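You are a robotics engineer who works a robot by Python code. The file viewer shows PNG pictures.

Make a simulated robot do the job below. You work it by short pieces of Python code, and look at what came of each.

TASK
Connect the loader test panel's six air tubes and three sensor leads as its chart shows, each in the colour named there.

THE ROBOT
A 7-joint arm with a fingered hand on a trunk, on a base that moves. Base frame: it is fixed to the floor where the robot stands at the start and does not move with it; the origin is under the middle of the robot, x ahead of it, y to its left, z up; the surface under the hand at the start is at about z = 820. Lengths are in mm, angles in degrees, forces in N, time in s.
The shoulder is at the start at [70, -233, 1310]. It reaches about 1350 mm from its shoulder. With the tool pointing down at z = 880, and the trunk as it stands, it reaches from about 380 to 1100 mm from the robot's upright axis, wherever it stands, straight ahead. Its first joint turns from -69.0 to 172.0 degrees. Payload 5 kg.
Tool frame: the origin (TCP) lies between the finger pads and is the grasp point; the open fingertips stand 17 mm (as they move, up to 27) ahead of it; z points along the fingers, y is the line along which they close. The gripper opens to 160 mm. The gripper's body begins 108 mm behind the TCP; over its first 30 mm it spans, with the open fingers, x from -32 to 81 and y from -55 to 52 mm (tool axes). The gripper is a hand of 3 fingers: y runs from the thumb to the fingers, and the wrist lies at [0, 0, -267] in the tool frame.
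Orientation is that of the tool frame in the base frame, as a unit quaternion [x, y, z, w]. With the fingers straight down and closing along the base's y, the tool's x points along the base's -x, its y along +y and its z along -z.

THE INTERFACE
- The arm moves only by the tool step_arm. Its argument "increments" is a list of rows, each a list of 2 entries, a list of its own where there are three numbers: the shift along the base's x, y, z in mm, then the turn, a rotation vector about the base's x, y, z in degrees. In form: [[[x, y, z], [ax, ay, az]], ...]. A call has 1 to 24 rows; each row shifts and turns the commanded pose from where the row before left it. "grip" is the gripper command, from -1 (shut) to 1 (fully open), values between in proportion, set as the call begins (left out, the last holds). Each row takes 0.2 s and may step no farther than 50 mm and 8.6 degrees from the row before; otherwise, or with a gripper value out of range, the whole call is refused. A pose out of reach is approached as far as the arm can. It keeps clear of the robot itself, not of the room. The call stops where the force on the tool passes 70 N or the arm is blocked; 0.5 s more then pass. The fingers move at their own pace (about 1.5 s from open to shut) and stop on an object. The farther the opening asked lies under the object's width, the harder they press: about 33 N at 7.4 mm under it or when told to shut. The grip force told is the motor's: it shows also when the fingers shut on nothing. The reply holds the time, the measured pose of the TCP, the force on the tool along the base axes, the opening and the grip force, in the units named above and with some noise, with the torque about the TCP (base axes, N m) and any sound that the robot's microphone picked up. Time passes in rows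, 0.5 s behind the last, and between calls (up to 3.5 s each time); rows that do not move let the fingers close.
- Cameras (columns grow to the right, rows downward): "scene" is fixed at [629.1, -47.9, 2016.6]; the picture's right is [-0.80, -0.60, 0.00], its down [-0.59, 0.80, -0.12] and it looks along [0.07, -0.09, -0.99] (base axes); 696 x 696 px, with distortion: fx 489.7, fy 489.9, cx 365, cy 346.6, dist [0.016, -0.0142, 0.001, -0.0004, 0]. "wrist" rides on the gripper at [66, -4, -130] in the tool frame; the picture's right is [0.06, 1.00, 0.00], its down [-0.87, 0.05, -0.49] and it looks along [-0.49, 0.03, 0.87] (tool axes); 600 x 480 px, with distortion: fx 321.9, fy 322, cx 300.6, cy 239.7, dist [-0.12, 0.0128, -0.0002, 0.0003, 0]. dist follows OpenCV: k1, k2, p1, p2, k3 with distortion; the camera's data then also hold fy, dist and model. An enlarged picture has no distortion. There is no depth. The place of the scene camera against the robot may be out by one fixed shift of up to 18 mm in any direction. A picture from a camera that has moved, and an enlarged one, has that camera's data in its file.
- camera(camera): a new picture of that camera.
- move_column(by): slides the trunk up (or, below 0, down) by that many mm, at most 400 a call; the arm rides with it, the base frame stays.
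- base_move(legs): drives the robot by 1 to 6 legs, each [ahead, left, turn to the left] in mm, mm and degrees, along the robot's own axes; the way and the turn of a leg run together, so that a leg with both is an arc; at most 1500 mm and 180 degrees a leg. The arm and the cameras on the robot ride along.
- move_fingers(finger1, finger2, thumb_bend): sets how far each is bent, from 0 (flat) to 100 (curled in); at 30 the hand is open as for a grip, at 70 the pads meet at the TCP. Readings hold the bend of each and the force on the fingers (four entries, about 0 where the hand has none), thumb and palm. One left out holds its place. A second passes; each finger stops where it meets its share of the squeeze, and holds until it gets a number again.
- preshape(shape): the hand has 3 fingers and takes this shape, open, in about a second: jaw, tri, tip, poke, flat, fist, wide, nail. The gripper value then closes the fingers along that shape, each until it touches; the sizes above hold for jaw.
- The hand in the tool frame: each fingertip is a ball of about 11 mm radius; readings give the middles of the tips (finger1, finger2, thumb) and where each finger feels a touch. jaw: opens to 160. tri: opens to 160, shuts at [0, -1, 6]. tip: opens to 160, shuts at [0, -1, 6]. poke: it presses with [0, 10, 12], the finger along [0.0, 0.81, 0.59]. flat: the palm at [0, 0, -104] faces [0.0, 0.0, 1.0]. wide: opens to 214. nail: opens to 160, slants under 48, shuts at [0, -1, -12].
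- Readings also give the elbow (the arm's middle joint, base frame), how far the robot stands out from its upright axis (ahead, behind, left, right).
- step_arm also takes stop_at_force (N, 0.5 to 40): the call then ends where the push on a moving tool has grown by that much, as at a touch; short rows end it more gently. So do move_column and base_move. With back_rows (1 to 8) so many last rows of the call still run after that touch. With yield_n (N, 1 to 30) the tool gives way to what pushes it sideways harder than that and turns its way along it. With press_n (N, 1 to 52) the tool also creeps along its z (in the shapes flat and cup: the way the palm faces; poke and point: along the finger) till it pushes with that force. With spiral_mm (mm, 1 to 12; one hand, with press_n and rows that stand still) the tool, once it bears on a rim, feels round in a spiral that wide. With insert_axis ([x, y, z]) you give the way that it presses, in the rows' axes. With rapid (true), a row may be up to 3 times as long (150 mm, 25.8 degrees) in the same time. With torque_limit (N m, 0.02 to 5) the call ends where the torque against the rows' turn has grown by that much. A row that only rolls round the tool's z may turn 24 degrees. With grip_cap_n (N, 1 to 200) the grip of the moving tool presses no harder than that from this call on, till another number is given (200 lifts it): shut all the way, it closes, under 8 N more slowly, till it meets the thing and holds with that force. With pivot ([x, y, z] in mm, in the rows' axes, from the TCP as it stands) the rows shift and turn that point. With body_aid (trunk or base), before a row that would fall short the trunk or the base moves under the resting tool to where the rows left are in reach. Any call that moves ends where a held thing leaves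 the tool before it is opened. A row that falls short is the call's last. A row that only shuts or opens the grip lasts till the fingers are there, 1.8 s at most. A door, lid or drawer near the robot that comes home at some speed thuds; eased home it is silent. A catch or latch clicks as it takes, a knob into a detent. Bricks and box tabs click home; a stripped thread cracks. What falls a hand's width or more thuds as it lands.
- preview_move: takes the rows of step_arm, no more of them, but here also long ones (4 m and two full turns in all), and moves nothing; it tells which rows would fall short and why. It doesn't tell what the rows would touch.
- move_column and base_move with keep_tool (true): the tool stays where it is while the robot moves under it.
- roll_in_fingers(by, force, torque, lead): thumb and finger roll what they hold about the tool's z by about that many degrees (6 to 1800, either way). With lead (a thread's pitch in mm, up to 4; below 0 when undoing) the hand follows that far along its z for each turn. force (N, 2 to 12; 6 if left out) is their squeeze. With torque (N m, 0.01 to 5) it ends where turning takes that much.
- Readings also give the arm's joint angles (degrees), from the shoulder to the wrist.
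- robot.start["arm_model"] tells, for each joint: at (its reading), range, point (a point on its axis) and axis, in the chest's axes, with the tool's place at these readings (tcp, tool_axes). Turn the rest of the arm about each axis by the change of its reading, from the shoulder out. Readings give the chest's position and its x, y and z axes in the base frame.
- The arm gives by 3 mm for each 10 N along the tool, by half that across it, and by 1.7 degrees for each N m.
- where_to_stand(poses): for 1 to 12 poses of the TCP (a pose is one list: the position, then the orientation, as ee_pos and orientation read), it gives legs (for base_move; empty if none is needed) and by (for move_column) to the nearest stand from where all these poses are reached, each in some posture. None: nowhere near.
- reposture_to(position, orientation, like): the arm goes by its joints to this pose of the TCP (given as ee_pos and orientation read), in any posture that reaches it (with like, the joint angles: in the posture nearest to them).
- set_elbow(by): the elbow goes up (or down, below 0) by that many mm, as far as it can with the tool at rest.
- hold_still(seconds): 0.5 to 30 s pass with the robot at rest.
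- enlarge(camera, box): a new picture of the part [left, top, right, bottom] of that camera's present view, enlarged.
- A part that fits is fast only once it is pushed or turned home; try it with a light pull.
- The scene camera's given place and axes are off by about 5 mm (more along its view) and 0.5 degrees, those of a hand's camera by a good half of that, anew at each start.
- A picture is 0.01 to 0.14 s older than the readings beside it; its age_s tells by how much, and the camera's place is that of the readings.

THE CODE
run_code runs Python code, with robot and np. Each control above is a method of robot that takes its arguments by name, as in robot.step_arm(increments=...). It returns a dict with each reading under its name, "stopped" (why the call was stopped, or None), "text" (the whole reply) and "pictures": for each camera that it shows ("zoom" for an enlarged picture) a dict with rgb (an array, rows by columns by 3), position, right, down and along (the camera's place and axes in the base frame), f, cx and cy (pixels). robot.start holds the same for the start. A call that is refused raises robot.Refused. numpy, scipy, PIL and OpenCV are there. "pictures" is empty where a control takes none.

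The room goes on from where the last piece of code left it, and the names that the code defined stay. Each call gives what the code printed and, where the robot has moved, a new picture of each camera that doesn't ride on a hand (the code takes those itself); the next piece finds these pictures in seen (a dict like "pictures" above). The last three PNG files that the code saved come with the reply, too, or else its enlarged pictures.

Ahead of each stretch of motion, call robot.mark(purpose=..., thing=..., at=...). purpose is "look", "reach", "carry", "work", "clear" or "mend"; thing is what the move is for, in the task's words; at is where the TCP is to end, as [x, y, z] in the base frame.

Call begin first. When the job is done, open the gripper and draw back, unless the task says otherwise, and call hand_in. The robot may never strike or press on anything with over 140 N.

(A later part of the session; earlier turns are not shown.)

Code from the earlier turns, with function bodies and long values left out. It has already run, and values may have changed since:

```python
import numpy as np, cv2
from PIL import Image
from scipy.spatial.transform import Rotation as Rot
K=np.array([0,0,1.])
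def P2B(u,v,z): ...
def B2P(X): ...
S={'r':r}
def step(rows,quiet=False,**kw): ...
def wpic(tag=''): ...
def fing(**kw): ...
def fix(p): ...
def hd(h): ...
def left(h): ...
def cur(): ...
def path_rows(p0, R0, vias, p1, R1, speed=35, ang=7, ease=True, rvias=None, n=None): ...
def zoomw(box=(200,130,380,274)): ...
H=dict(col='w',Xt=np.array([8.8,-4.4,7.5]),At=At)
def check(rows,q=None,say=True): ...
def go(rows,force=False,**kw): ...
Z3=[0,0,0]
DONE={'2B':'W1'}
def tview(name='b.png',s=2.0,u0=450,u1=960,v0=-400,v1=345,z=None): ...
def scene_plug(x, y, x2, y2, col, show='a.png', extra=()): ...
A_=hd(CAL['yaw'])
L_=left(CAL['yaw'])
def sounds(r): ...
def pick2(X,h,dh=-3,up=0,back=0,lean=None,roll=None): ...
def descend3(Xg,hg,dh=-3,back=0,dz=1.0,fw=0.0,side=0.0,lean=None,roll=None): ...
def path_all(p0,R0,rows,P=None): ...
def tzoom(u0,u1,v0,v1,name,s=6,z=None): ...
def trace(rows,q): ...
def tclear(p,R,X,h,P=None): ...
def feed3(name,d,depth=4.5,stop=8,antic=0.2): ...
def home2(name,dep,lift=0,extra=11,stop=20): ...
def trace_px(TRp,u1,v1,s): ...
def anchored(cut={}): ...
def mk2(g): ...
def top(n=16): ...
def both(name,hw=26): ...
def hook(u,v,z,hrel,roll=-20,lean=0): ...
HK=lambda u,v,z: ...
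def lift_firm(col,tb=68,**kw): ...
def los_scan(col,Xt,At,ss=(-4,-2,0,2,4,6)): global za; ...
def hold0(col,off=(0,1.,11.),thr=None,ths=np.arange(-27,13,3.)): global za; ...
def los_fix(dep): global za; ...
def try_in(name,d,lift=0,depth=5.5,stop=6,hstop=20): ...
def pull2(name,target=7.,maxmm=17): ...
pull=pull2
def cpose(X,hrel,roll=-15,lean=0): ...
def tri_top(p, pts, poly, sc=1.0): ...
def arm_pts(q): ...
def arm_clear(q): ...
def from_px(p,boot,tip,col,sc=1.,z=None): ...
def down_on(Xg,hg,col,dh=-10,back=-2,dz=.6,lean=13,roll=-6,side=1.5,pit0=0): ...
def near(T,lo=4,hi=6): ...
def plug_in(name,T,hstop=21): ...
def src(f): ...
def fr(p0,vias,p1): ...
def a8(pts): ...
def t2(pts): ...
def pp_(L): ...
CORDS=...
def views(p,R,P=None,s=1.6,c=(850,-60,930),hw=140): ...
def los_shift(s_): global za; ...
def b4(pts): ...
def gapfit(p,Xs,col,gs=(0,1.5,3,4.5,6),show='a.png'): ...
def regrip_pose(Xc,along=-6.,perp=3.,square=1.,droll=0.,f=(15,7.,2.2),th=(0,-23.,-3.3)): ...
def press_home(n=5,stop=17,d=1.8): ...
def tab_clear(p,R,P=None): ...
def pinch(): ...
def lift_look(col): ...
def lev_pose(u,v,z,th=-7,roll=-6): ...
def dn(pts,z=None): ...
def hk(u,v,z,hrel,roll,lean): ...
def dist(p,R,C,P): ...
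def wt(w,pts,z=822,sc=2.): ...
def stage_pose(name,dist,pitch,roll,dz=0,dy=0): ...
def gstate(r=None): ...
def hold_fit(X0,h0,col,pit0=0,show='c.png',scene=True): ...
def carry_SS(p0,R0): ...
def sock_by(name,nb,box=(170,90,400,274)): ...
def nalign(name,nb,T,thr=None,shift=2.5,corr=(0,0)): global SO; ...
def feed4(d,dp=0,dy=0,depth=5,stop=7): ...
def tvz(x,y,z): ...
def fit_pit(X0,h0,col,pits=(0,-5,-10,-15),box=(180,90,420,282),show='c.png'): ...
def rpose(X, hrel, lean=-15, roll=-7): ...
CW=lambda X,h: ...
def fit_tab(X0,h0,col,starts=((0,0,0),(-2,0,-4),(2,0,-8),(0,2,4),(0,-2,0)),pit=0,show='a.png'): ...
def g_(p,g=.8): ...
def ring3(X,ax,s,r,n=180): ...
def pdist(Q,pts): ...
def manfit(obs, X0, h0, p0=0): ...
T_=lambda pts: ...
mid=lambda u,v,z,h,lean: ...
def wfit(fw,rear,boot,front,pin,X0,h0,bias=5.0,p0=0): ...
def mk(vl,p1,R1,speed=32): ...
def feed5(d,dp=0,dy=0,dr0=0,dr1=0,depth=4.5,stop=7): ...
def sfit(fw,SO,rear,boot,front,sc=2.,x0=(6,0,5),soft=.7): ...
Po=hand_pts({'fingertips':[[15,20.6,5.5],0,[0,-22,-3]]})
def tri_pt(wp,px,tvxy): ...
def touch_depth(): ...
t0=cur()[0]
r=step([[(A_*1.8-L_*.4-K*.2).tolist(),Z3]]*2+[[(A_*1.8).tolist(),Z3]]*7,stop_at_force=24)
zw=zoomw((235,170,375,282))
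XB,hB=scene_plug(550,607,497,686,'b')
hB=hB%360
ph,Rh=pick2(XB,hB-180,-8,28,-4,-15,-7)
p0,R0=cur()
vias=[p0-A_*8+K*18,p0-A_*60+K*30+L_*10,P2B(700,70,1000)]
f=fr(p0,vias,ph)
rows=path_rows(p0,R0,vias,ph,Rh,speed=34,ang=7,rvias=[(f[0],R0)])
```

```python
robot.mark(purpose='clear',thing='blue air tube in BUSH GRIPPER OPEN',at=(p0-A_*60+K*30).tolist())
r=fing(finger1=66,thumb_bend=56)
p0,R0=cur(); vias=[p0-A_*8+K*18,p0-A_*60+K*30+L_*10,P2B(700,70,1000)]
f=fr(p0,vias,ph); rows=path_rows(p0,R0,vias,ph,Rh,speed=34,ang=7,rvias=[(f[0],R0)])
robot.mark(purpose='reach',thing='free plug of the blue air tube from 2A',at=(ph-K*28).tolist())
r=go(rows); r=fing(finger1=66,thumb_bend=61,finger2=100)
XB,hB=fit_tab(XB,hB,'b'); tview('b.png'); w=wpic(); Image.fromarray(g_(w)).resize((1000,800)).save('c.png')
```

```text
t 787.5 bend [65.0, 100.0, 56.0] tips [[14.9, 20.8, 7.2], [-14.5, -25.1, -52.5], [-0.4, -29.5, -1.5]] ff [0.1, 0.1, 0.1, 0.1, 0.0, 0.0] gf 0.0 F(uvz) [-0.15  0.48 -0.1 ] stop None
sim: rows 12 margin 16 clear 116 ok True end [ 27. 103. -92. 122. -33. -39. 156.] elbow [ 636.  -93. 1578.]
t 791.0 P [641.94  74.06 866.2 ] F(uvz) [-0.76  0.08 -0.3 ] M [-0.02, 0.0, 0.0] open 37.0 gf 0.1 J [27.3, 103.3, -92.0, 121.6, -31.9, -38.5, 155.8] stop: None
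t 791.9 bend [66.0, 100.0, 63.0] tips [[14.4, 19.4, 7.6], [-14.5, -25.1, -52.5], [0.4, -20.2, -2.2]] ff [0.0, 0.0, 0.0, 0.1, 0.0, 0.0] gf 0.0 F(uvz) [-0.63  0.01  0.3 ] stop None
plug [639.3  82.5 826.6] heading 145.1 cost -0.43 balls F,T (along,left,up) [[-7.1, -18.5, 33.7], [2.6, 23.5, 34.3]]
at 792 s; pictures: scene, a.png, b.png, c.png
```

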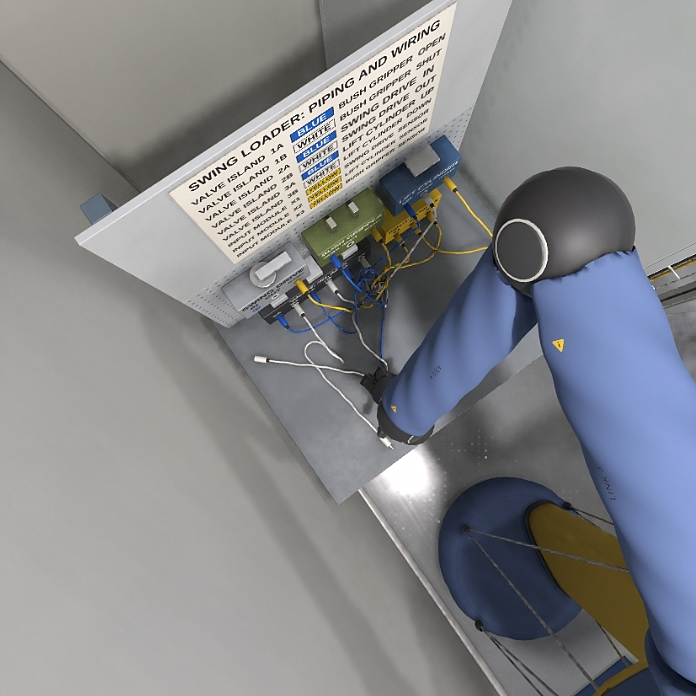

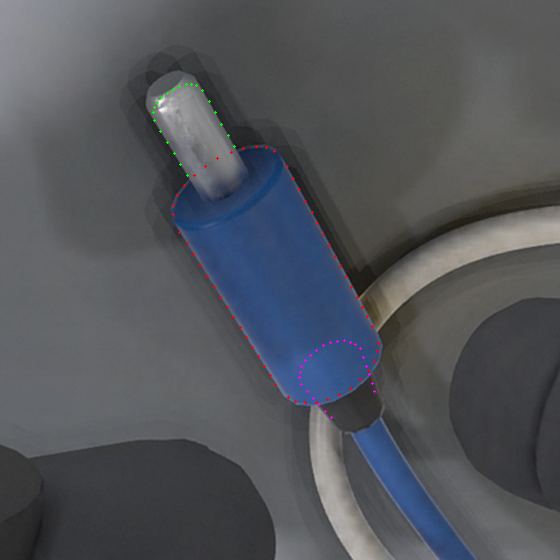

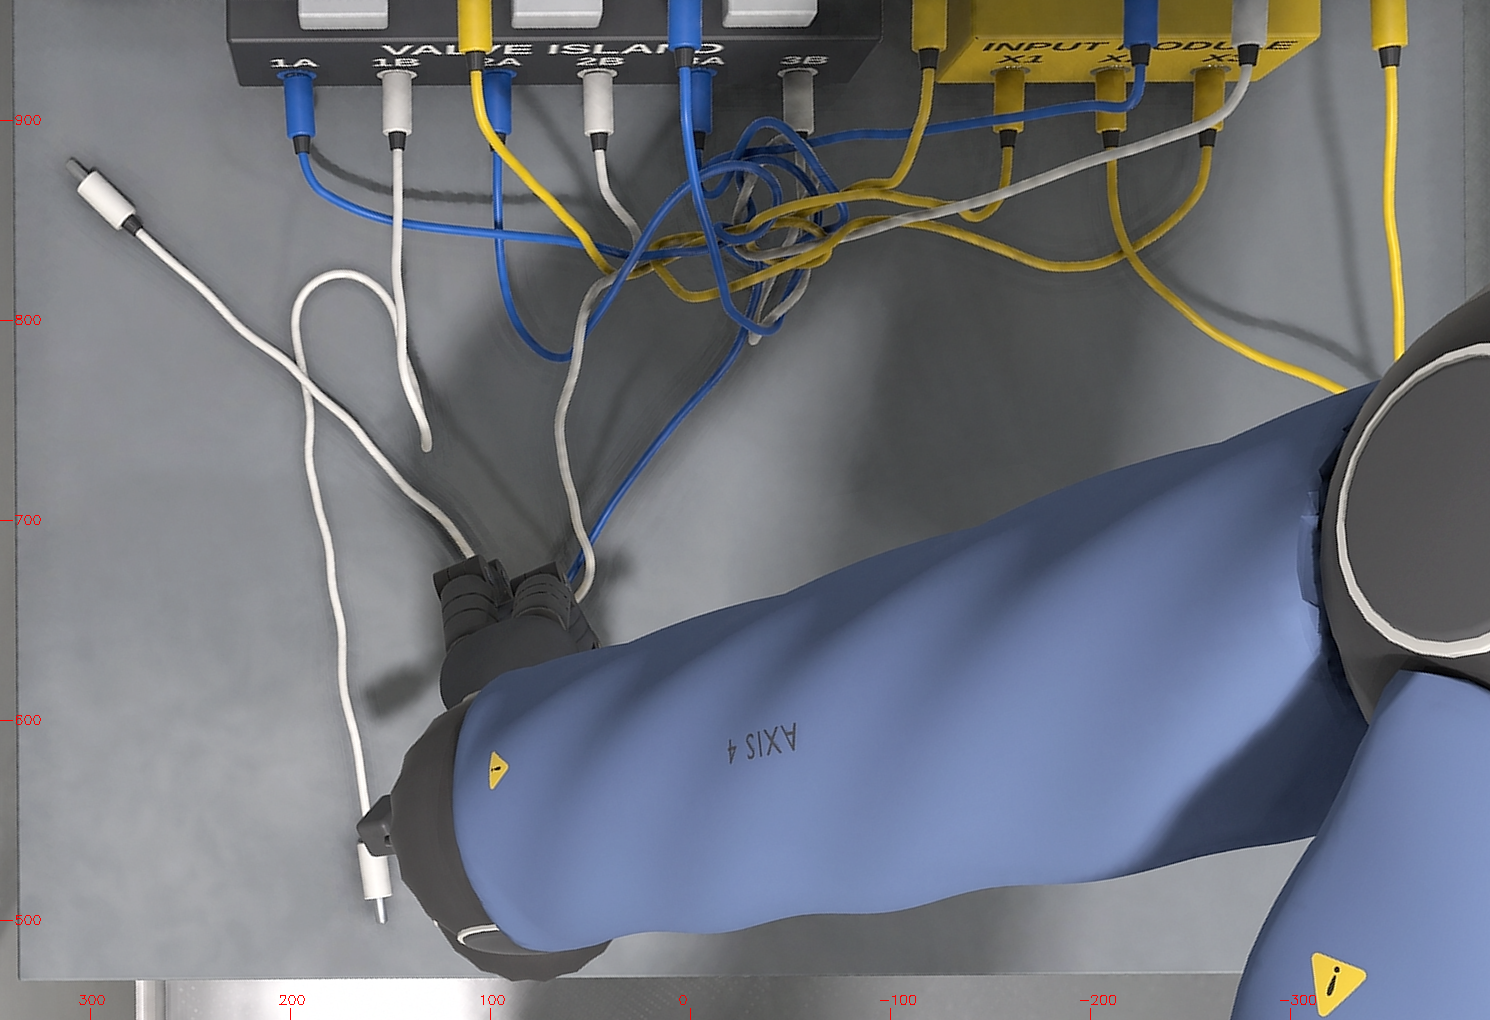

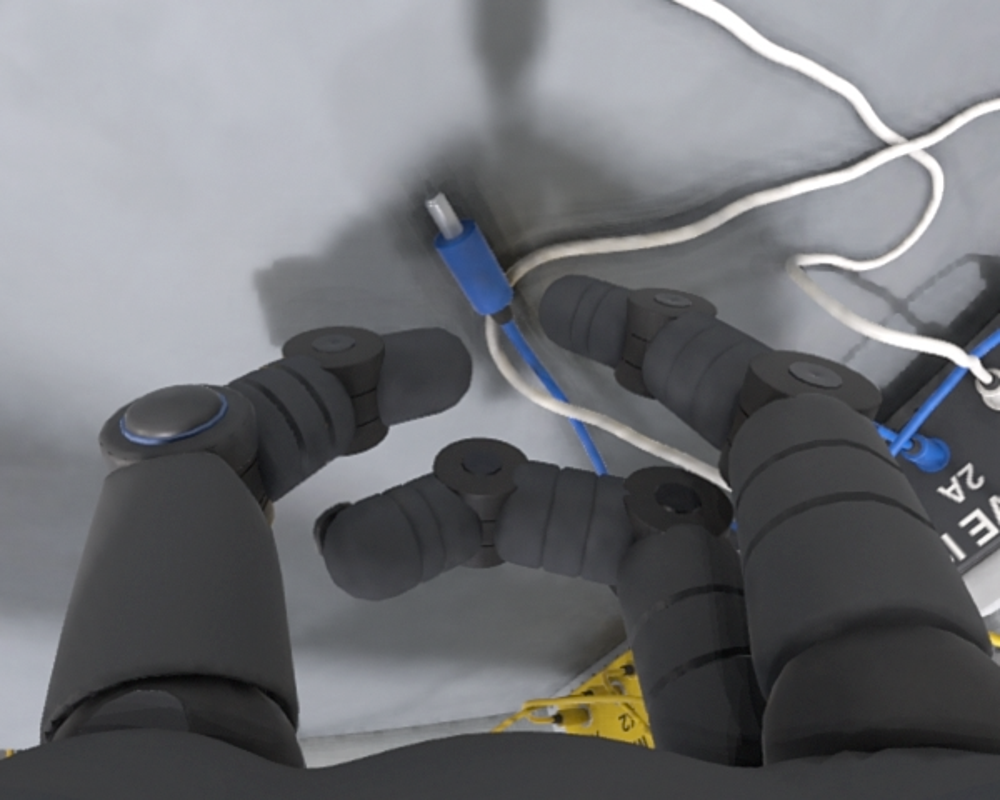

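```python
hr=hB-180
r=descend3(XB+left(hr)*2.0,hr,dh=-8,back=-3.5,dz=1.0,lean=-15,roll=-6)
XB,hB=fit_tab(XB,hB,'b',show='b.png')
r=fing(finger1=75)
XB,hB=fit_tab(XB+left(hB)*4,hB,'b'); t,R=cur(); H.update(col='b',Xt=R.inv().apply(XB-t),At=R.inv().apply(hd(hB))); gstate()
```

```text
sim: rows 3 margin 16 clear 177 ok True end [ 27. 101. -93. 119. -29. -40. 156.] elbow [ 641.  -81. 1556.]
t 792.9 P [641.09  78.09 840.1 ] F(uvz) [ 0.5  -0.26  0.6 ] M [0.01, 0.0, 0.01] open 27.8 gf 0.1 J [26.5, 100.7, -93.0, 119.5, -29.7, -39.9, 155.8] stop: None
vs plan along,left,z [-0.4 -0.1  0.9] ff [0.0, 0.0, 0.0, 0.0, 0.0, 0.0] []
plug [638.4  83.2 826.6] heading 145.8 cost -0.29 balls F,T (along,left,up) [[-7.0, -21.1, 8.3], [3.5, 20.8, 8.4]]
t 794.2 bend [75.0, 100.0, 58.0] tips [[14.5, -1.0, -0.8], [-14.5, -25.1, -52.5], [0.4, -23.8, -5.0]] ff [10.7, 0.0, 0.0, 0.0, 10.6, 0.0] gf 10.5 F(uvz) [ 0.22 -0.04  0.9 ] stop None
plug [633.6  77.7 826.6] heading 147.3 cost -0.15 balls F,T (along,left,up) [[4.4, -10.4, 9.7], [5.8, 16.7, 9.9]]
  N 10.7 10.6 tips [14.5 -1.  -0.8] [  0.4 -23.8  -5. ] dist 27.1 touch [11.0, -6.6, 5.9] [6.5, -19.2, 7.0] apart 13.4 | ahead -5.3 off 10.3
at 795 s; pictures: scene, b.png, a.png
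```

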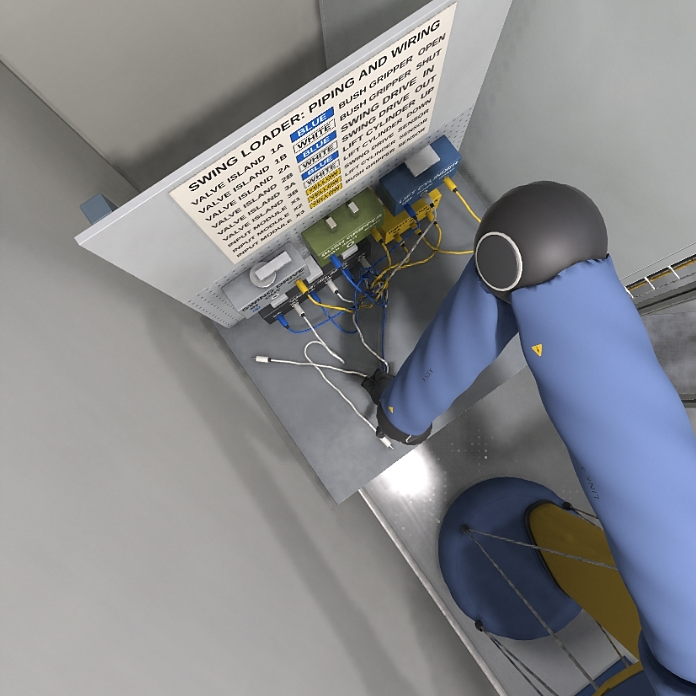

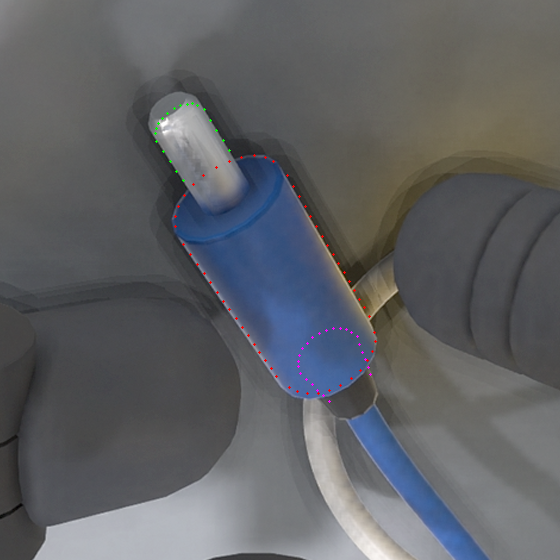

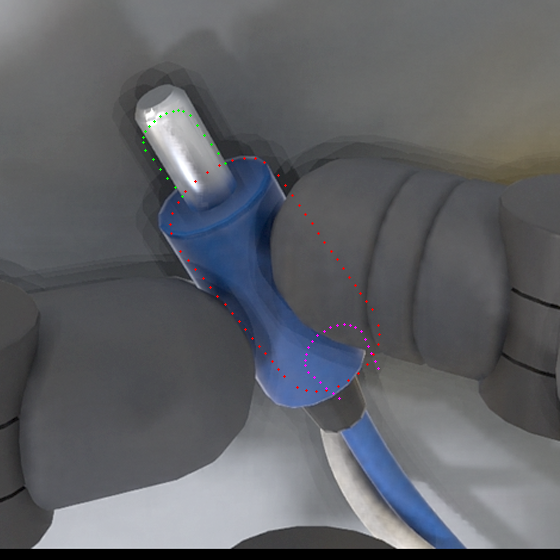

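```python
p0,R0=cur(); Xe=P2B(515,98,834); Q=Rot.from_rotvec(K*np.radians(12)); Re=Q*R0; pe=Xe-Re.apply(H['Xt'])
robot.mark(purpose='work',thing='draw slack of the blue air tube from 2A out of the tangle',at=pe.tolist())
rows=path_rows(p0,R0,[p0+K*6+(pe-p0)*.06],pe,Re,speed=14)
r=go(rows,stop_at_force=4.); print(B2P(cur()[0]-p0).round(),r['finger forces'],r['fingertips'],r['touch'],sounds(r))
tview('b.png'); z=zoomw((200,110,400,270)); Image.fromarray(g_(z)).save('a.png')
```

```text
sim: rows 10 margin 13 clear 182 ok True end [ 25.  97. -94. 131. -27. -54. 148.] elbow [ 647.  -66. 1525.]
t 798.9 P [563.35  89.86 850.1 ] F(uvz) [ 2.55 -0.77  0.3 ] M [0.03, 0.01, 0.0] open 12.2 gf 8.6 J [24.4, 99.0, -93.1, 127.5, -27.1, -49.6, 150.0] stop: stopped in row 8: the force on the tool changed by as much as was asked; the commanded pose now lies on the row's line, as far along as the tool got
[-78.  13.   9.] [8.3, 0.0, 0.1, 0.0, 7.7, 0.0] [[14.6, 1.7, 0.2], [-14.5, -25.1, -52.5], [0.2, -19.5, -3.5]] [[9.8, -3.5, 8.2], None, [6.1, -15.2, 9.0]] []
at 802 s; pictures: scene, b.png, a.png
```

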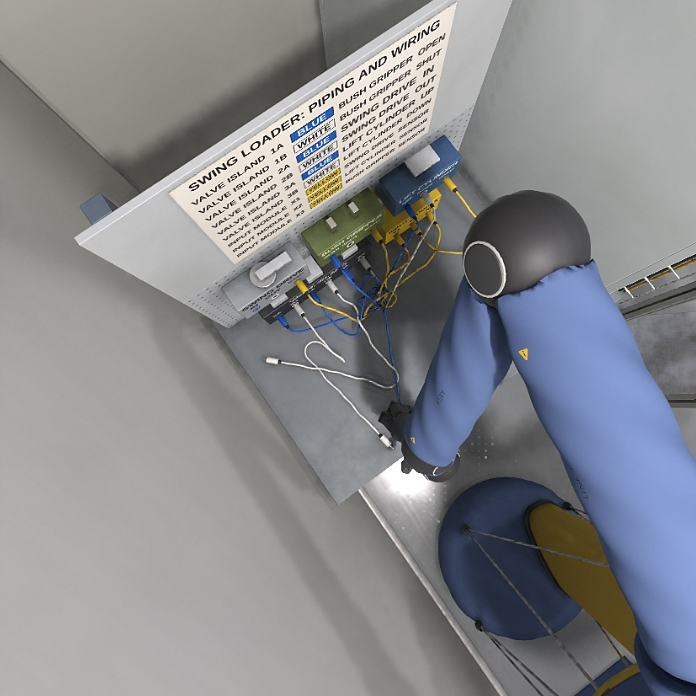

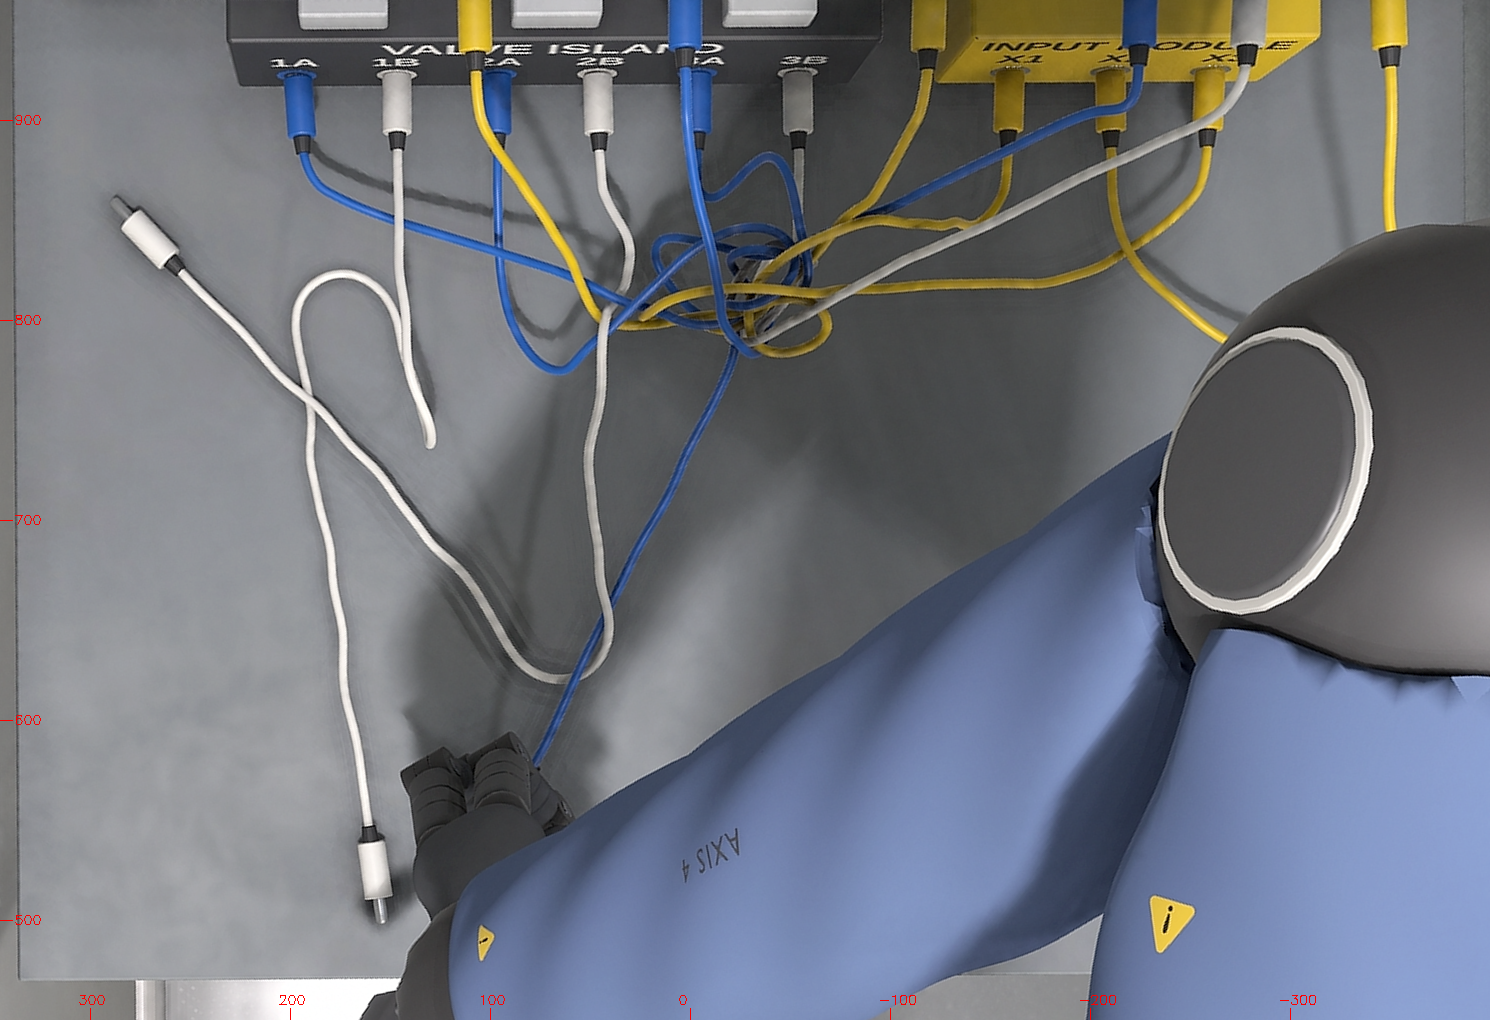

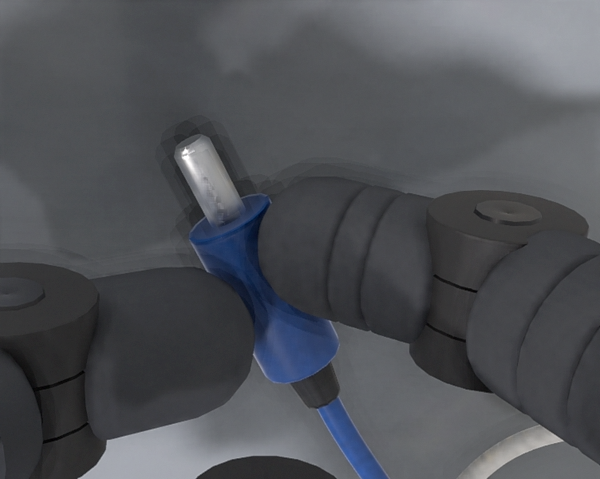

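```python
im=tzoom(745,875,-90,80,'a.png',s=8,z=890)
w=wpic(); Image.fromarray(g_(w)).resize((1000,800)).save('c.png')
```

```text
at 802 s; pictures: a.png, c.png
```

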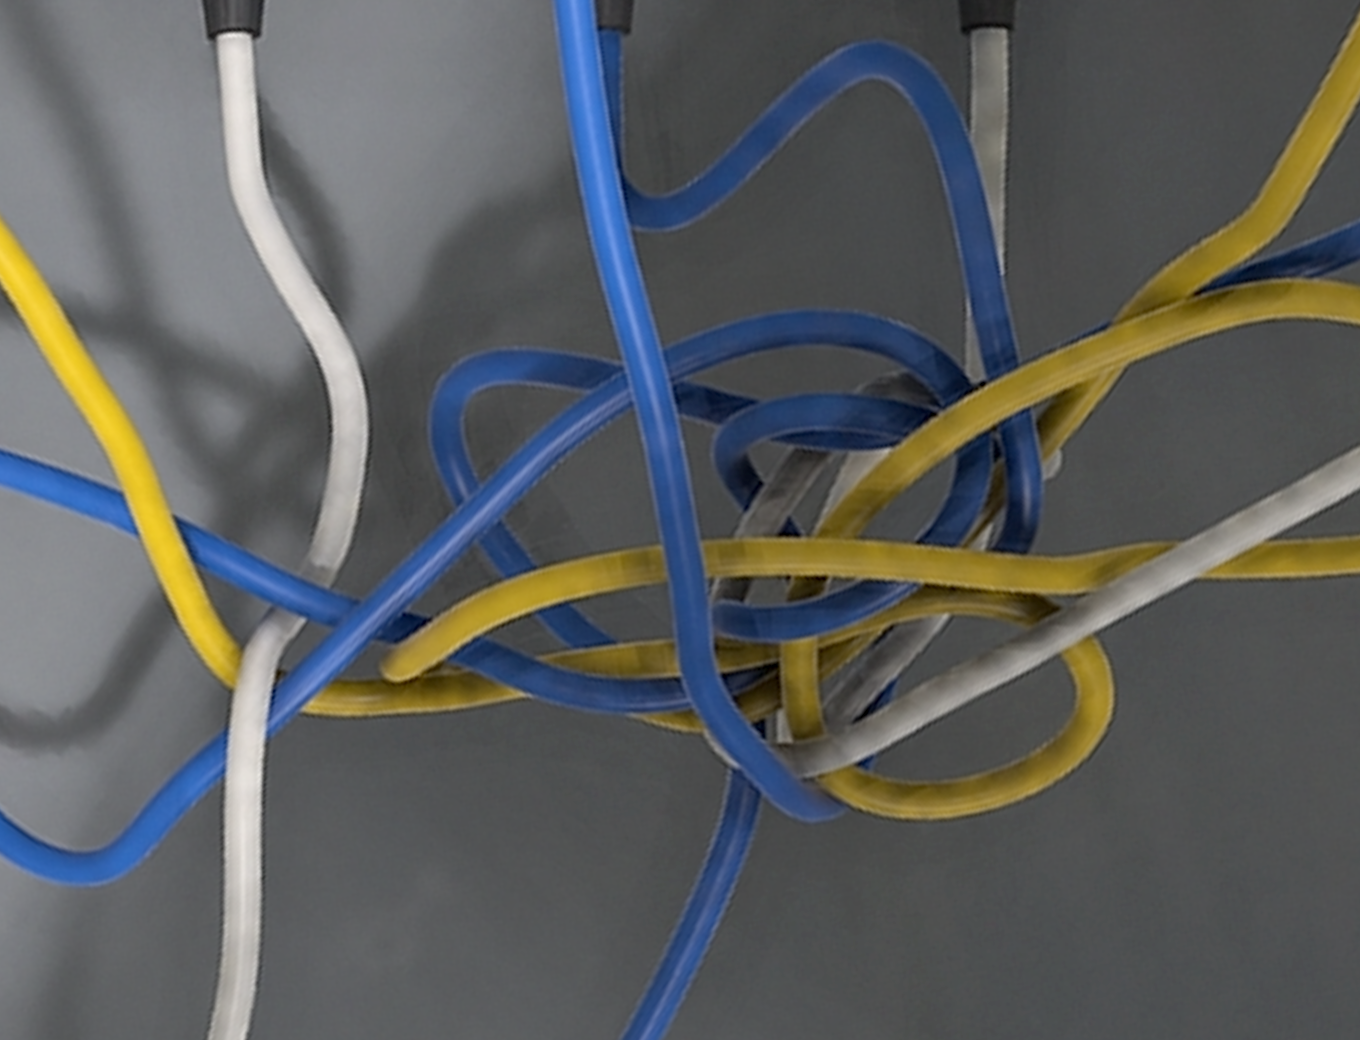

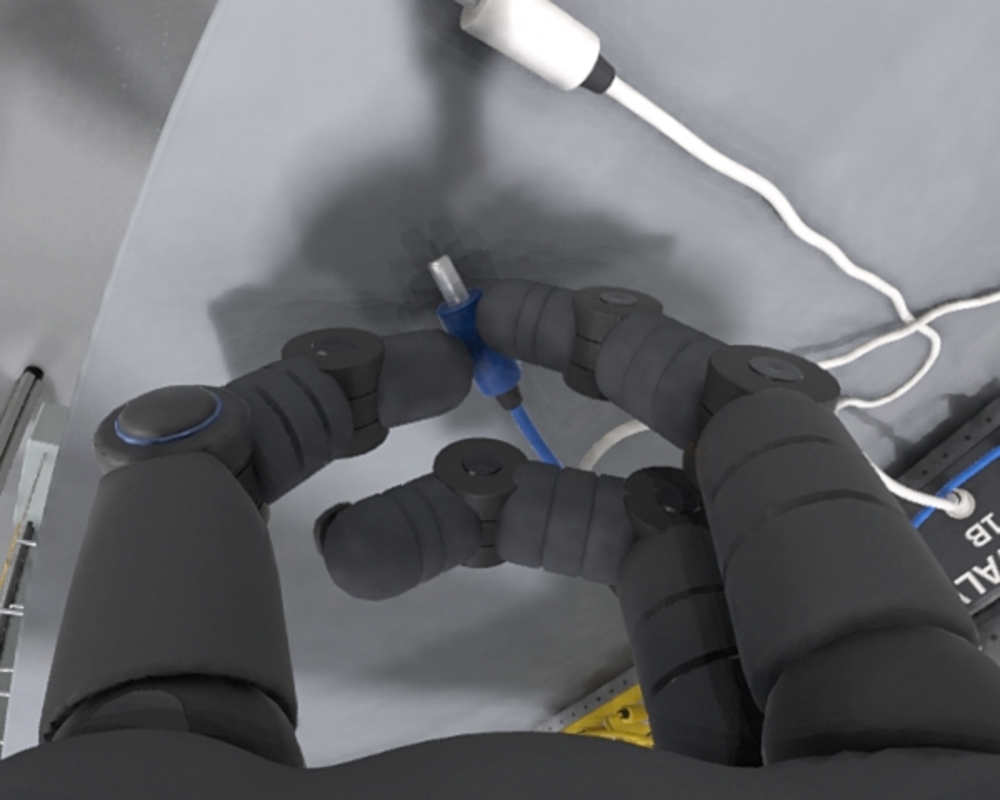

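```python
r=fing(finger1=78); print(r['touch'])
p1,R1=cur(); pe2=pe+P2B(-8,6,0); rows=path_rows(p1,R1,[],pe2,Re,speed=9)
r=go(rows,stop_at_force=4.5); print(B2P(cur()[0]-p1).round(),r['finger forces'],r['fingertips'],r['touch'],sounds(r))
tview('b.png'); z=zoomw((200,110,400,270)); Image.fromarray(g_(z)).save('a.png')
```

```text
t 802.4 bend [75.0, 100.0, 59.0] tips [[14.3, 2.2, -1.9], [-14.5, -25.1, -52.5], [0.0, -20.7, -6.0]] ff [9.1, 0.1, 0.1, 0.1, 8.9, 0.0] gf 9.2 F(uvz) [ 3.24 -1.29  1.4 ] stop None
[[10.4, -3.6, 5.9], None, [6.3, -16.8, 6.2]]
sim: rows 7 margin 13 clear 185 ok True end [ 24.  96. -93. 131. -28. -55. 150.] elbow [ 648.  -61. 1516.]
t 804.7 P [528.8  100.36 846.4 ] F(uvz) [ 1.13 -0.27 -0.3 ] M [0.03, -0.02, 0.06] open 6.1 gf 0.1 J [24.0, 97.0, -92.5, 129.9, -28.4, -53.0, 150.5] stop: stopped in row 6: the held thing left the tool; the commanded pose is now the measured one
Traceback (most recent call last):
  File "code529", line 3, in <module>
    r=go(rows,stop_at_force=4.5); print(B2P(cur()[0]-p1).round(),r['finger forces'],r['fingertips'],r['touch'],sounds(r))
                                                                                                    ~^^^^^^^^^
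KeyError: 'touch'
at 805 s; pictures: scene
```

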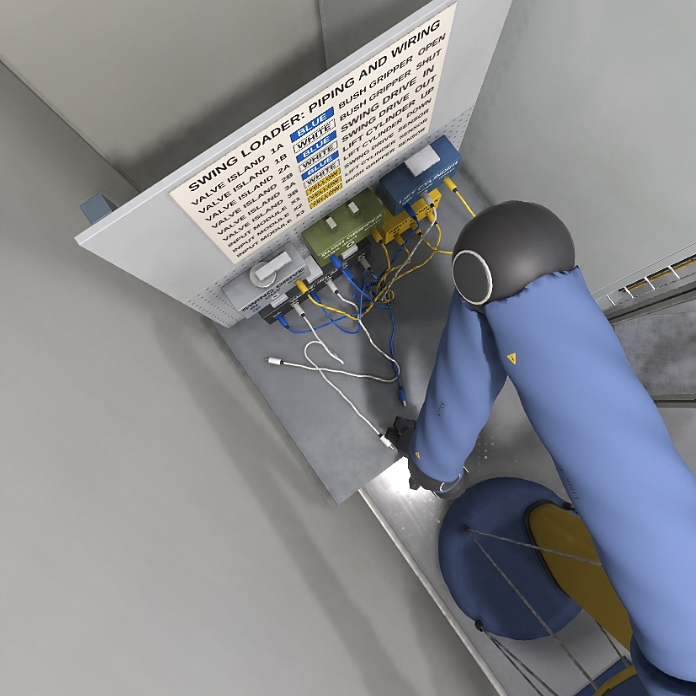

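```python
tview('b.png'); im=tzoom(745,875,-90,80,'a.png',s=8,z=890)
```

```text
at 805 s; pictures: b.png, a.png
```

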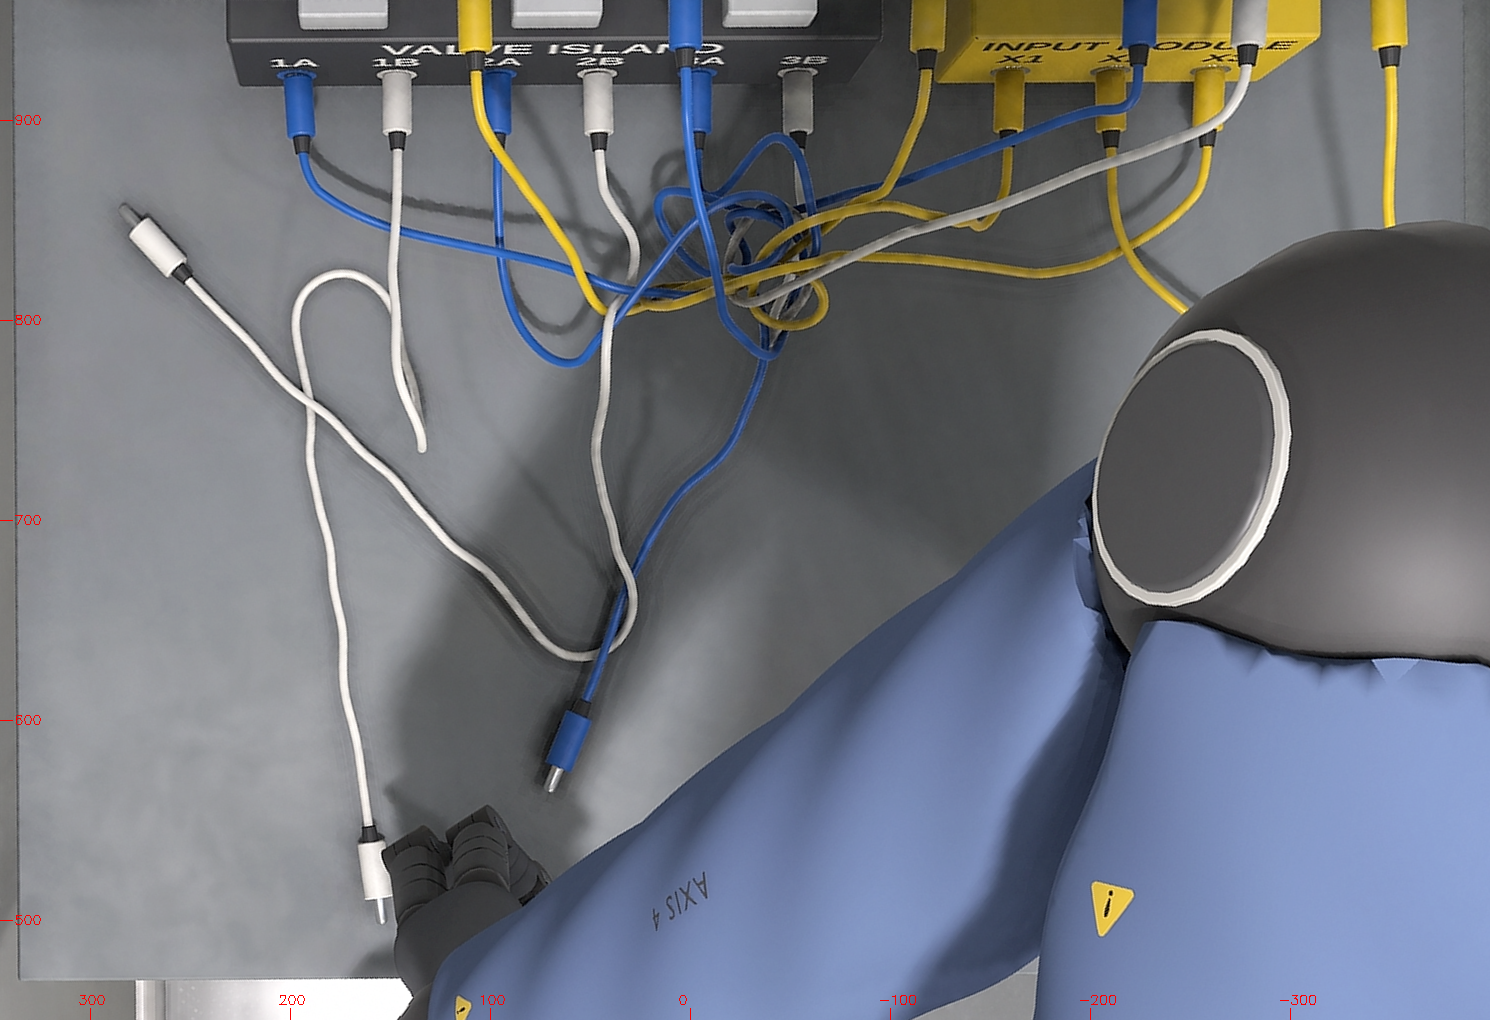

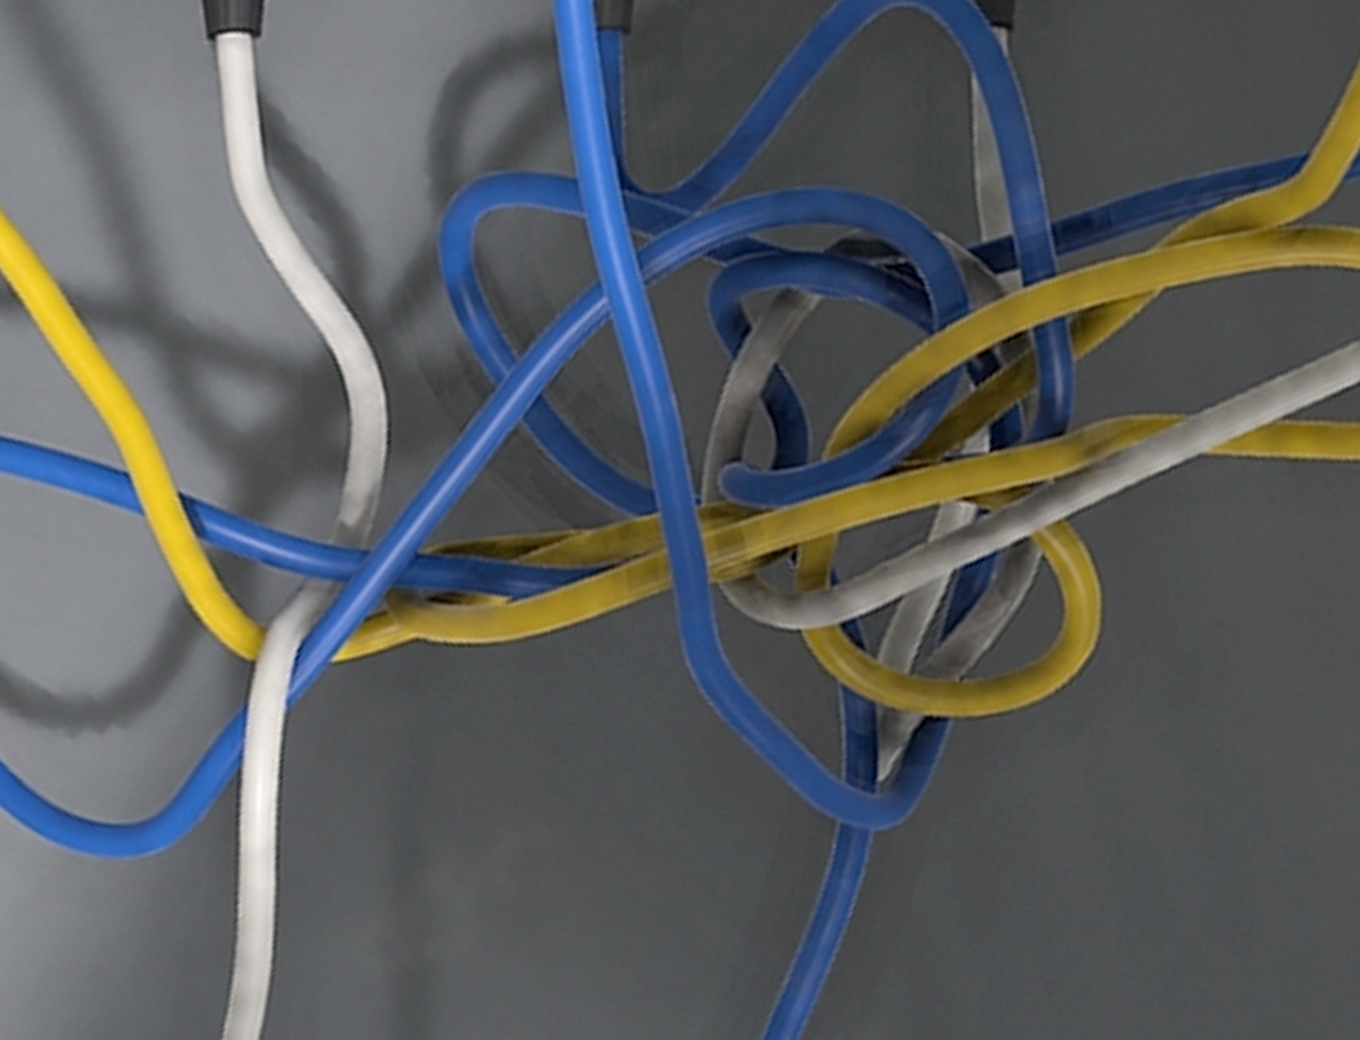

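```python
XB,hB=scene_plug(585,700,551,790,'b',show=None); hB=hB%360; hr=hB-180
ph,Rh=pick2(XB+left(hr)*3.5,hr,-16,24,-23.5,-15,-7); p0,R0=cur()
robot.mark(purpose='mend',thing='regrip the slipped blue plug at its boot',at=(ph-K*24).tolist())
r=fing(finger1=65,thumb_bend=56) if 0 else None
rows=path_rows(p0,R0,[p0+K*22+(ph-p0)*.2],ph,Rh,speed=30); r=go(rows); r=fing(finger1=66,thumb_bend=63)
XB,hB=fit_tab(XB,hB,'b',show='b.png')
```

```text
plug [588.99  60.87 826.63] heading rel 157.6
sim: rows 5 margin 13 clear 193 ok True end [ 23. 104. -95. 124. -23. -42. 148.] elbow [ 635.  -90. 1586.]
t 806.2 P [611.    48.48 859.8 ] F(uvz) [ 0.88 -0.14  0.2 ] M [0.0, -0.01, -0.01] open 6.1 gf 0.1 J [22.3, 103.7, -94.0, 124.5, -22.4, -42.1, 148.5] stop: None
t 807.0 bend [66.0, 100.0, 64.0] tips [[14.8, 18.1, 6.1], [-14.5, -25.1, -52.5], [-0.2, -17.0, -1.5]] ff [0.1, 0.0, 0.0, 0.1, 0.0, 0.1] gf 0.0 F(uvz) [ 0.11  0.66 -0.2 ] stop None
plug [590.2  62.8 826.6] heading 157.8 cost -0.45 balls F,T (along,left,up) [[-26.3, -19.7, 29.8], [-14.7, 17.5, 30.1]]
at 807 s; pictures: scene, b.png
```

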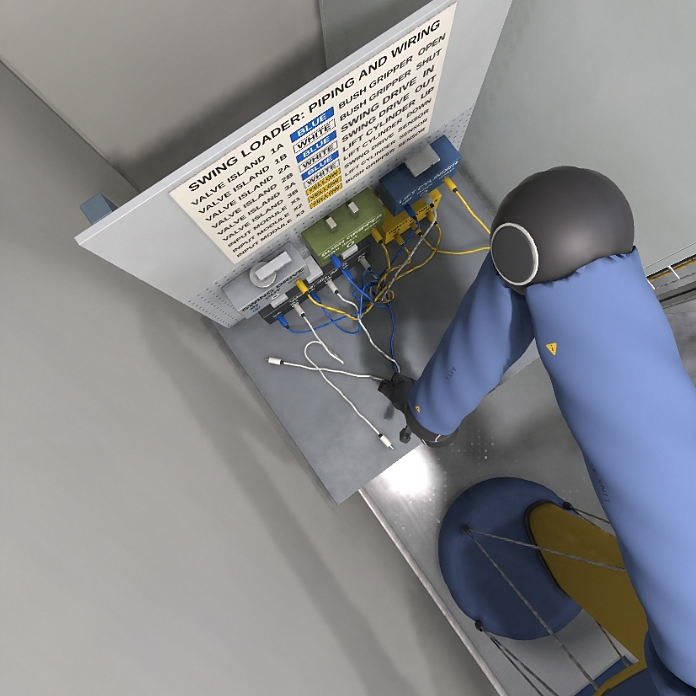

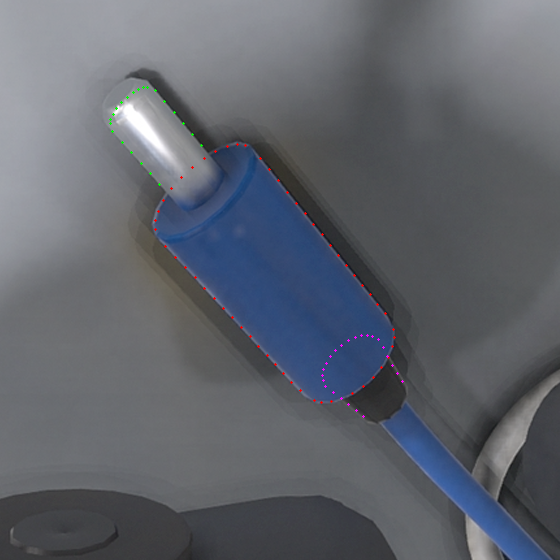

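```python
t,R=cur(); ft=t+R.apply(np.array(S['r']['fingertips']))[2]; tgt=XB-hd(hB)*17+left(hB)*18+K*6.8; mv=tgt-ft; print(B2P(mv))
r=step([[(mv*np.array([1,1,.45])).tolist(),Z3],[(K*mv[2]*.4).tolist(),Z3],[(K*mv[2]*.15).tolist(),Z3]]); print(r['finger forces'])
XB,hB=fit_tab(XB,hB,'b',show='b.png')
r=fing(finger1=79); print(r.get('touch'))
XB,hB=fit_tab(XB+left(hB)*2,hB,'b'); t,R=cur(); H.update(col='b',Xt=R.inv().apply(XB-t),At=R.inv().apply(hd(hB))); gstate()
```

```text
[  1.91  -1.37 -23.28]
t 808.1 P [612.15  47.16 837.4 ] F(uvz) [-0.65  0.74  0.  ] M [0.0, 0.01, 0.03] open 24.0 gf 0.0 J [21.6, 101.4, -94.9, 122.3, -20.5, -42.4, 147.9] stop: None
[0.0, 0.1, 0.0, 0.0, 0.0, 0.1]
plug [589.7  62.  826.6] heading 157.8 cost -0.43 balls F,T (along,left,up) [[-28.8, -18.5, 5.8], [-17.2, 18.7, 6.1]]
t 809.3 bend [77.0, 100.0, 61.0] tips [[15.0, -4.6, -4.6], [-14.5, -25.1, -52.5], [0.2, -15.6, -7.5]] ff [0.0, 0.1, 0.0, 0.0, 0.1, 0.0] gf 0.0 F(uvz) [0.86 0.27 0.4 ] stop None
None
plug [587.9  57.7 826.6] heading 157.5 cost -0.05 balls F,T (along,left,up) [[-12.2, -5.2, 8.9], [-15.9, 12.8, 11.8]]
  N 0.0 0.1 tips [15.  -4.6 -4.6] [  0.2 -15.6  -7.5] dist 18.7 touch None None apart None | ahead 14.0 off 11.2
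at 810 s; pictures: scene, b.png, a.png
```

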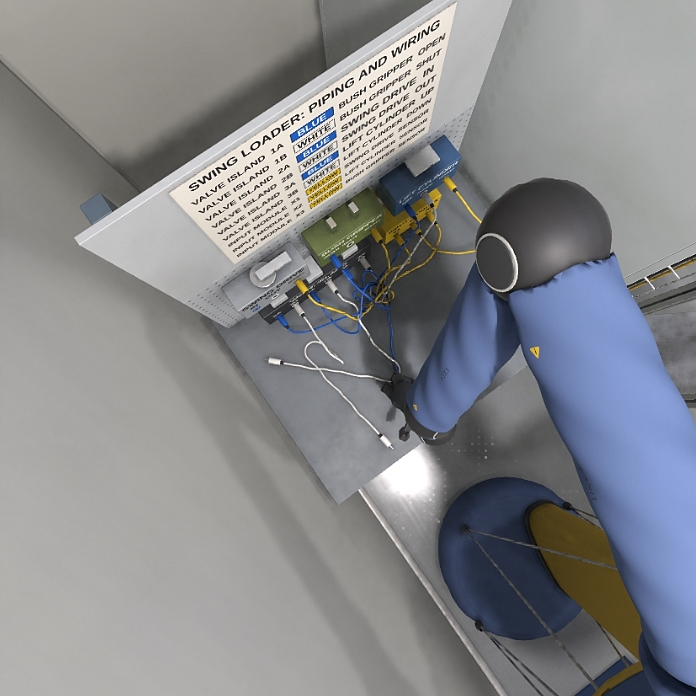

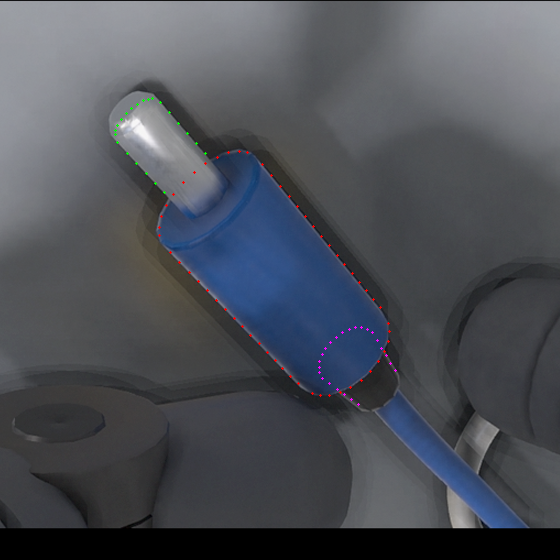

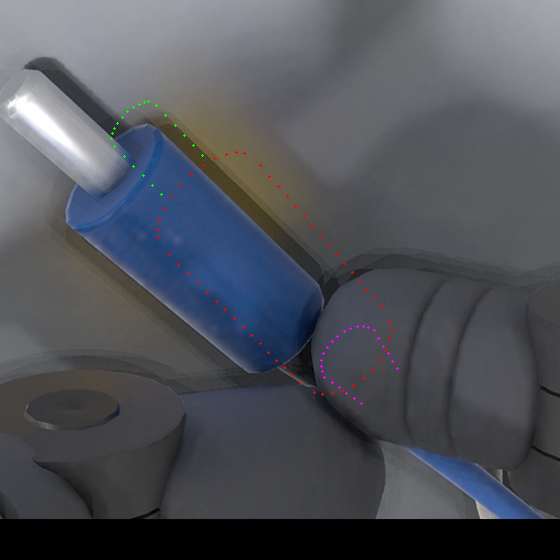

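```python
r=fing(finger1=67,thumb_bend=58)
r=fing(thumb_bend=64) if 0 else r
XB,hB=fit_tab(XB+hd(hB)*7+left(hB)*6,hB+8,'b',starts=((0,0,0),(-3,0,-4),(3,0,4),(0,3,4),(0,-3,0),(3,3,8)))
```

```text
t 811.7 bend [69.0, 100.0, 58.0] tips [[15.2, 13.2, 6.9], [-14.5, -25.1, -52.5], [0.3, -26.9, -4.5]] ff [5.6, 0.0, 0.1, 0.0, 0.0, 0.0] gf 2.8 F(uvz) [1.9  1.96 5.6 ] stop None
plug [584.9  57.2 826.6] heading 161.2 cost -0.43 balls F,T (along,left,up) [[-30.3, -20.0, 4.9], [-12.0, 20.2, 7.2]]
at 812 s; pictures: scene, a.png
```

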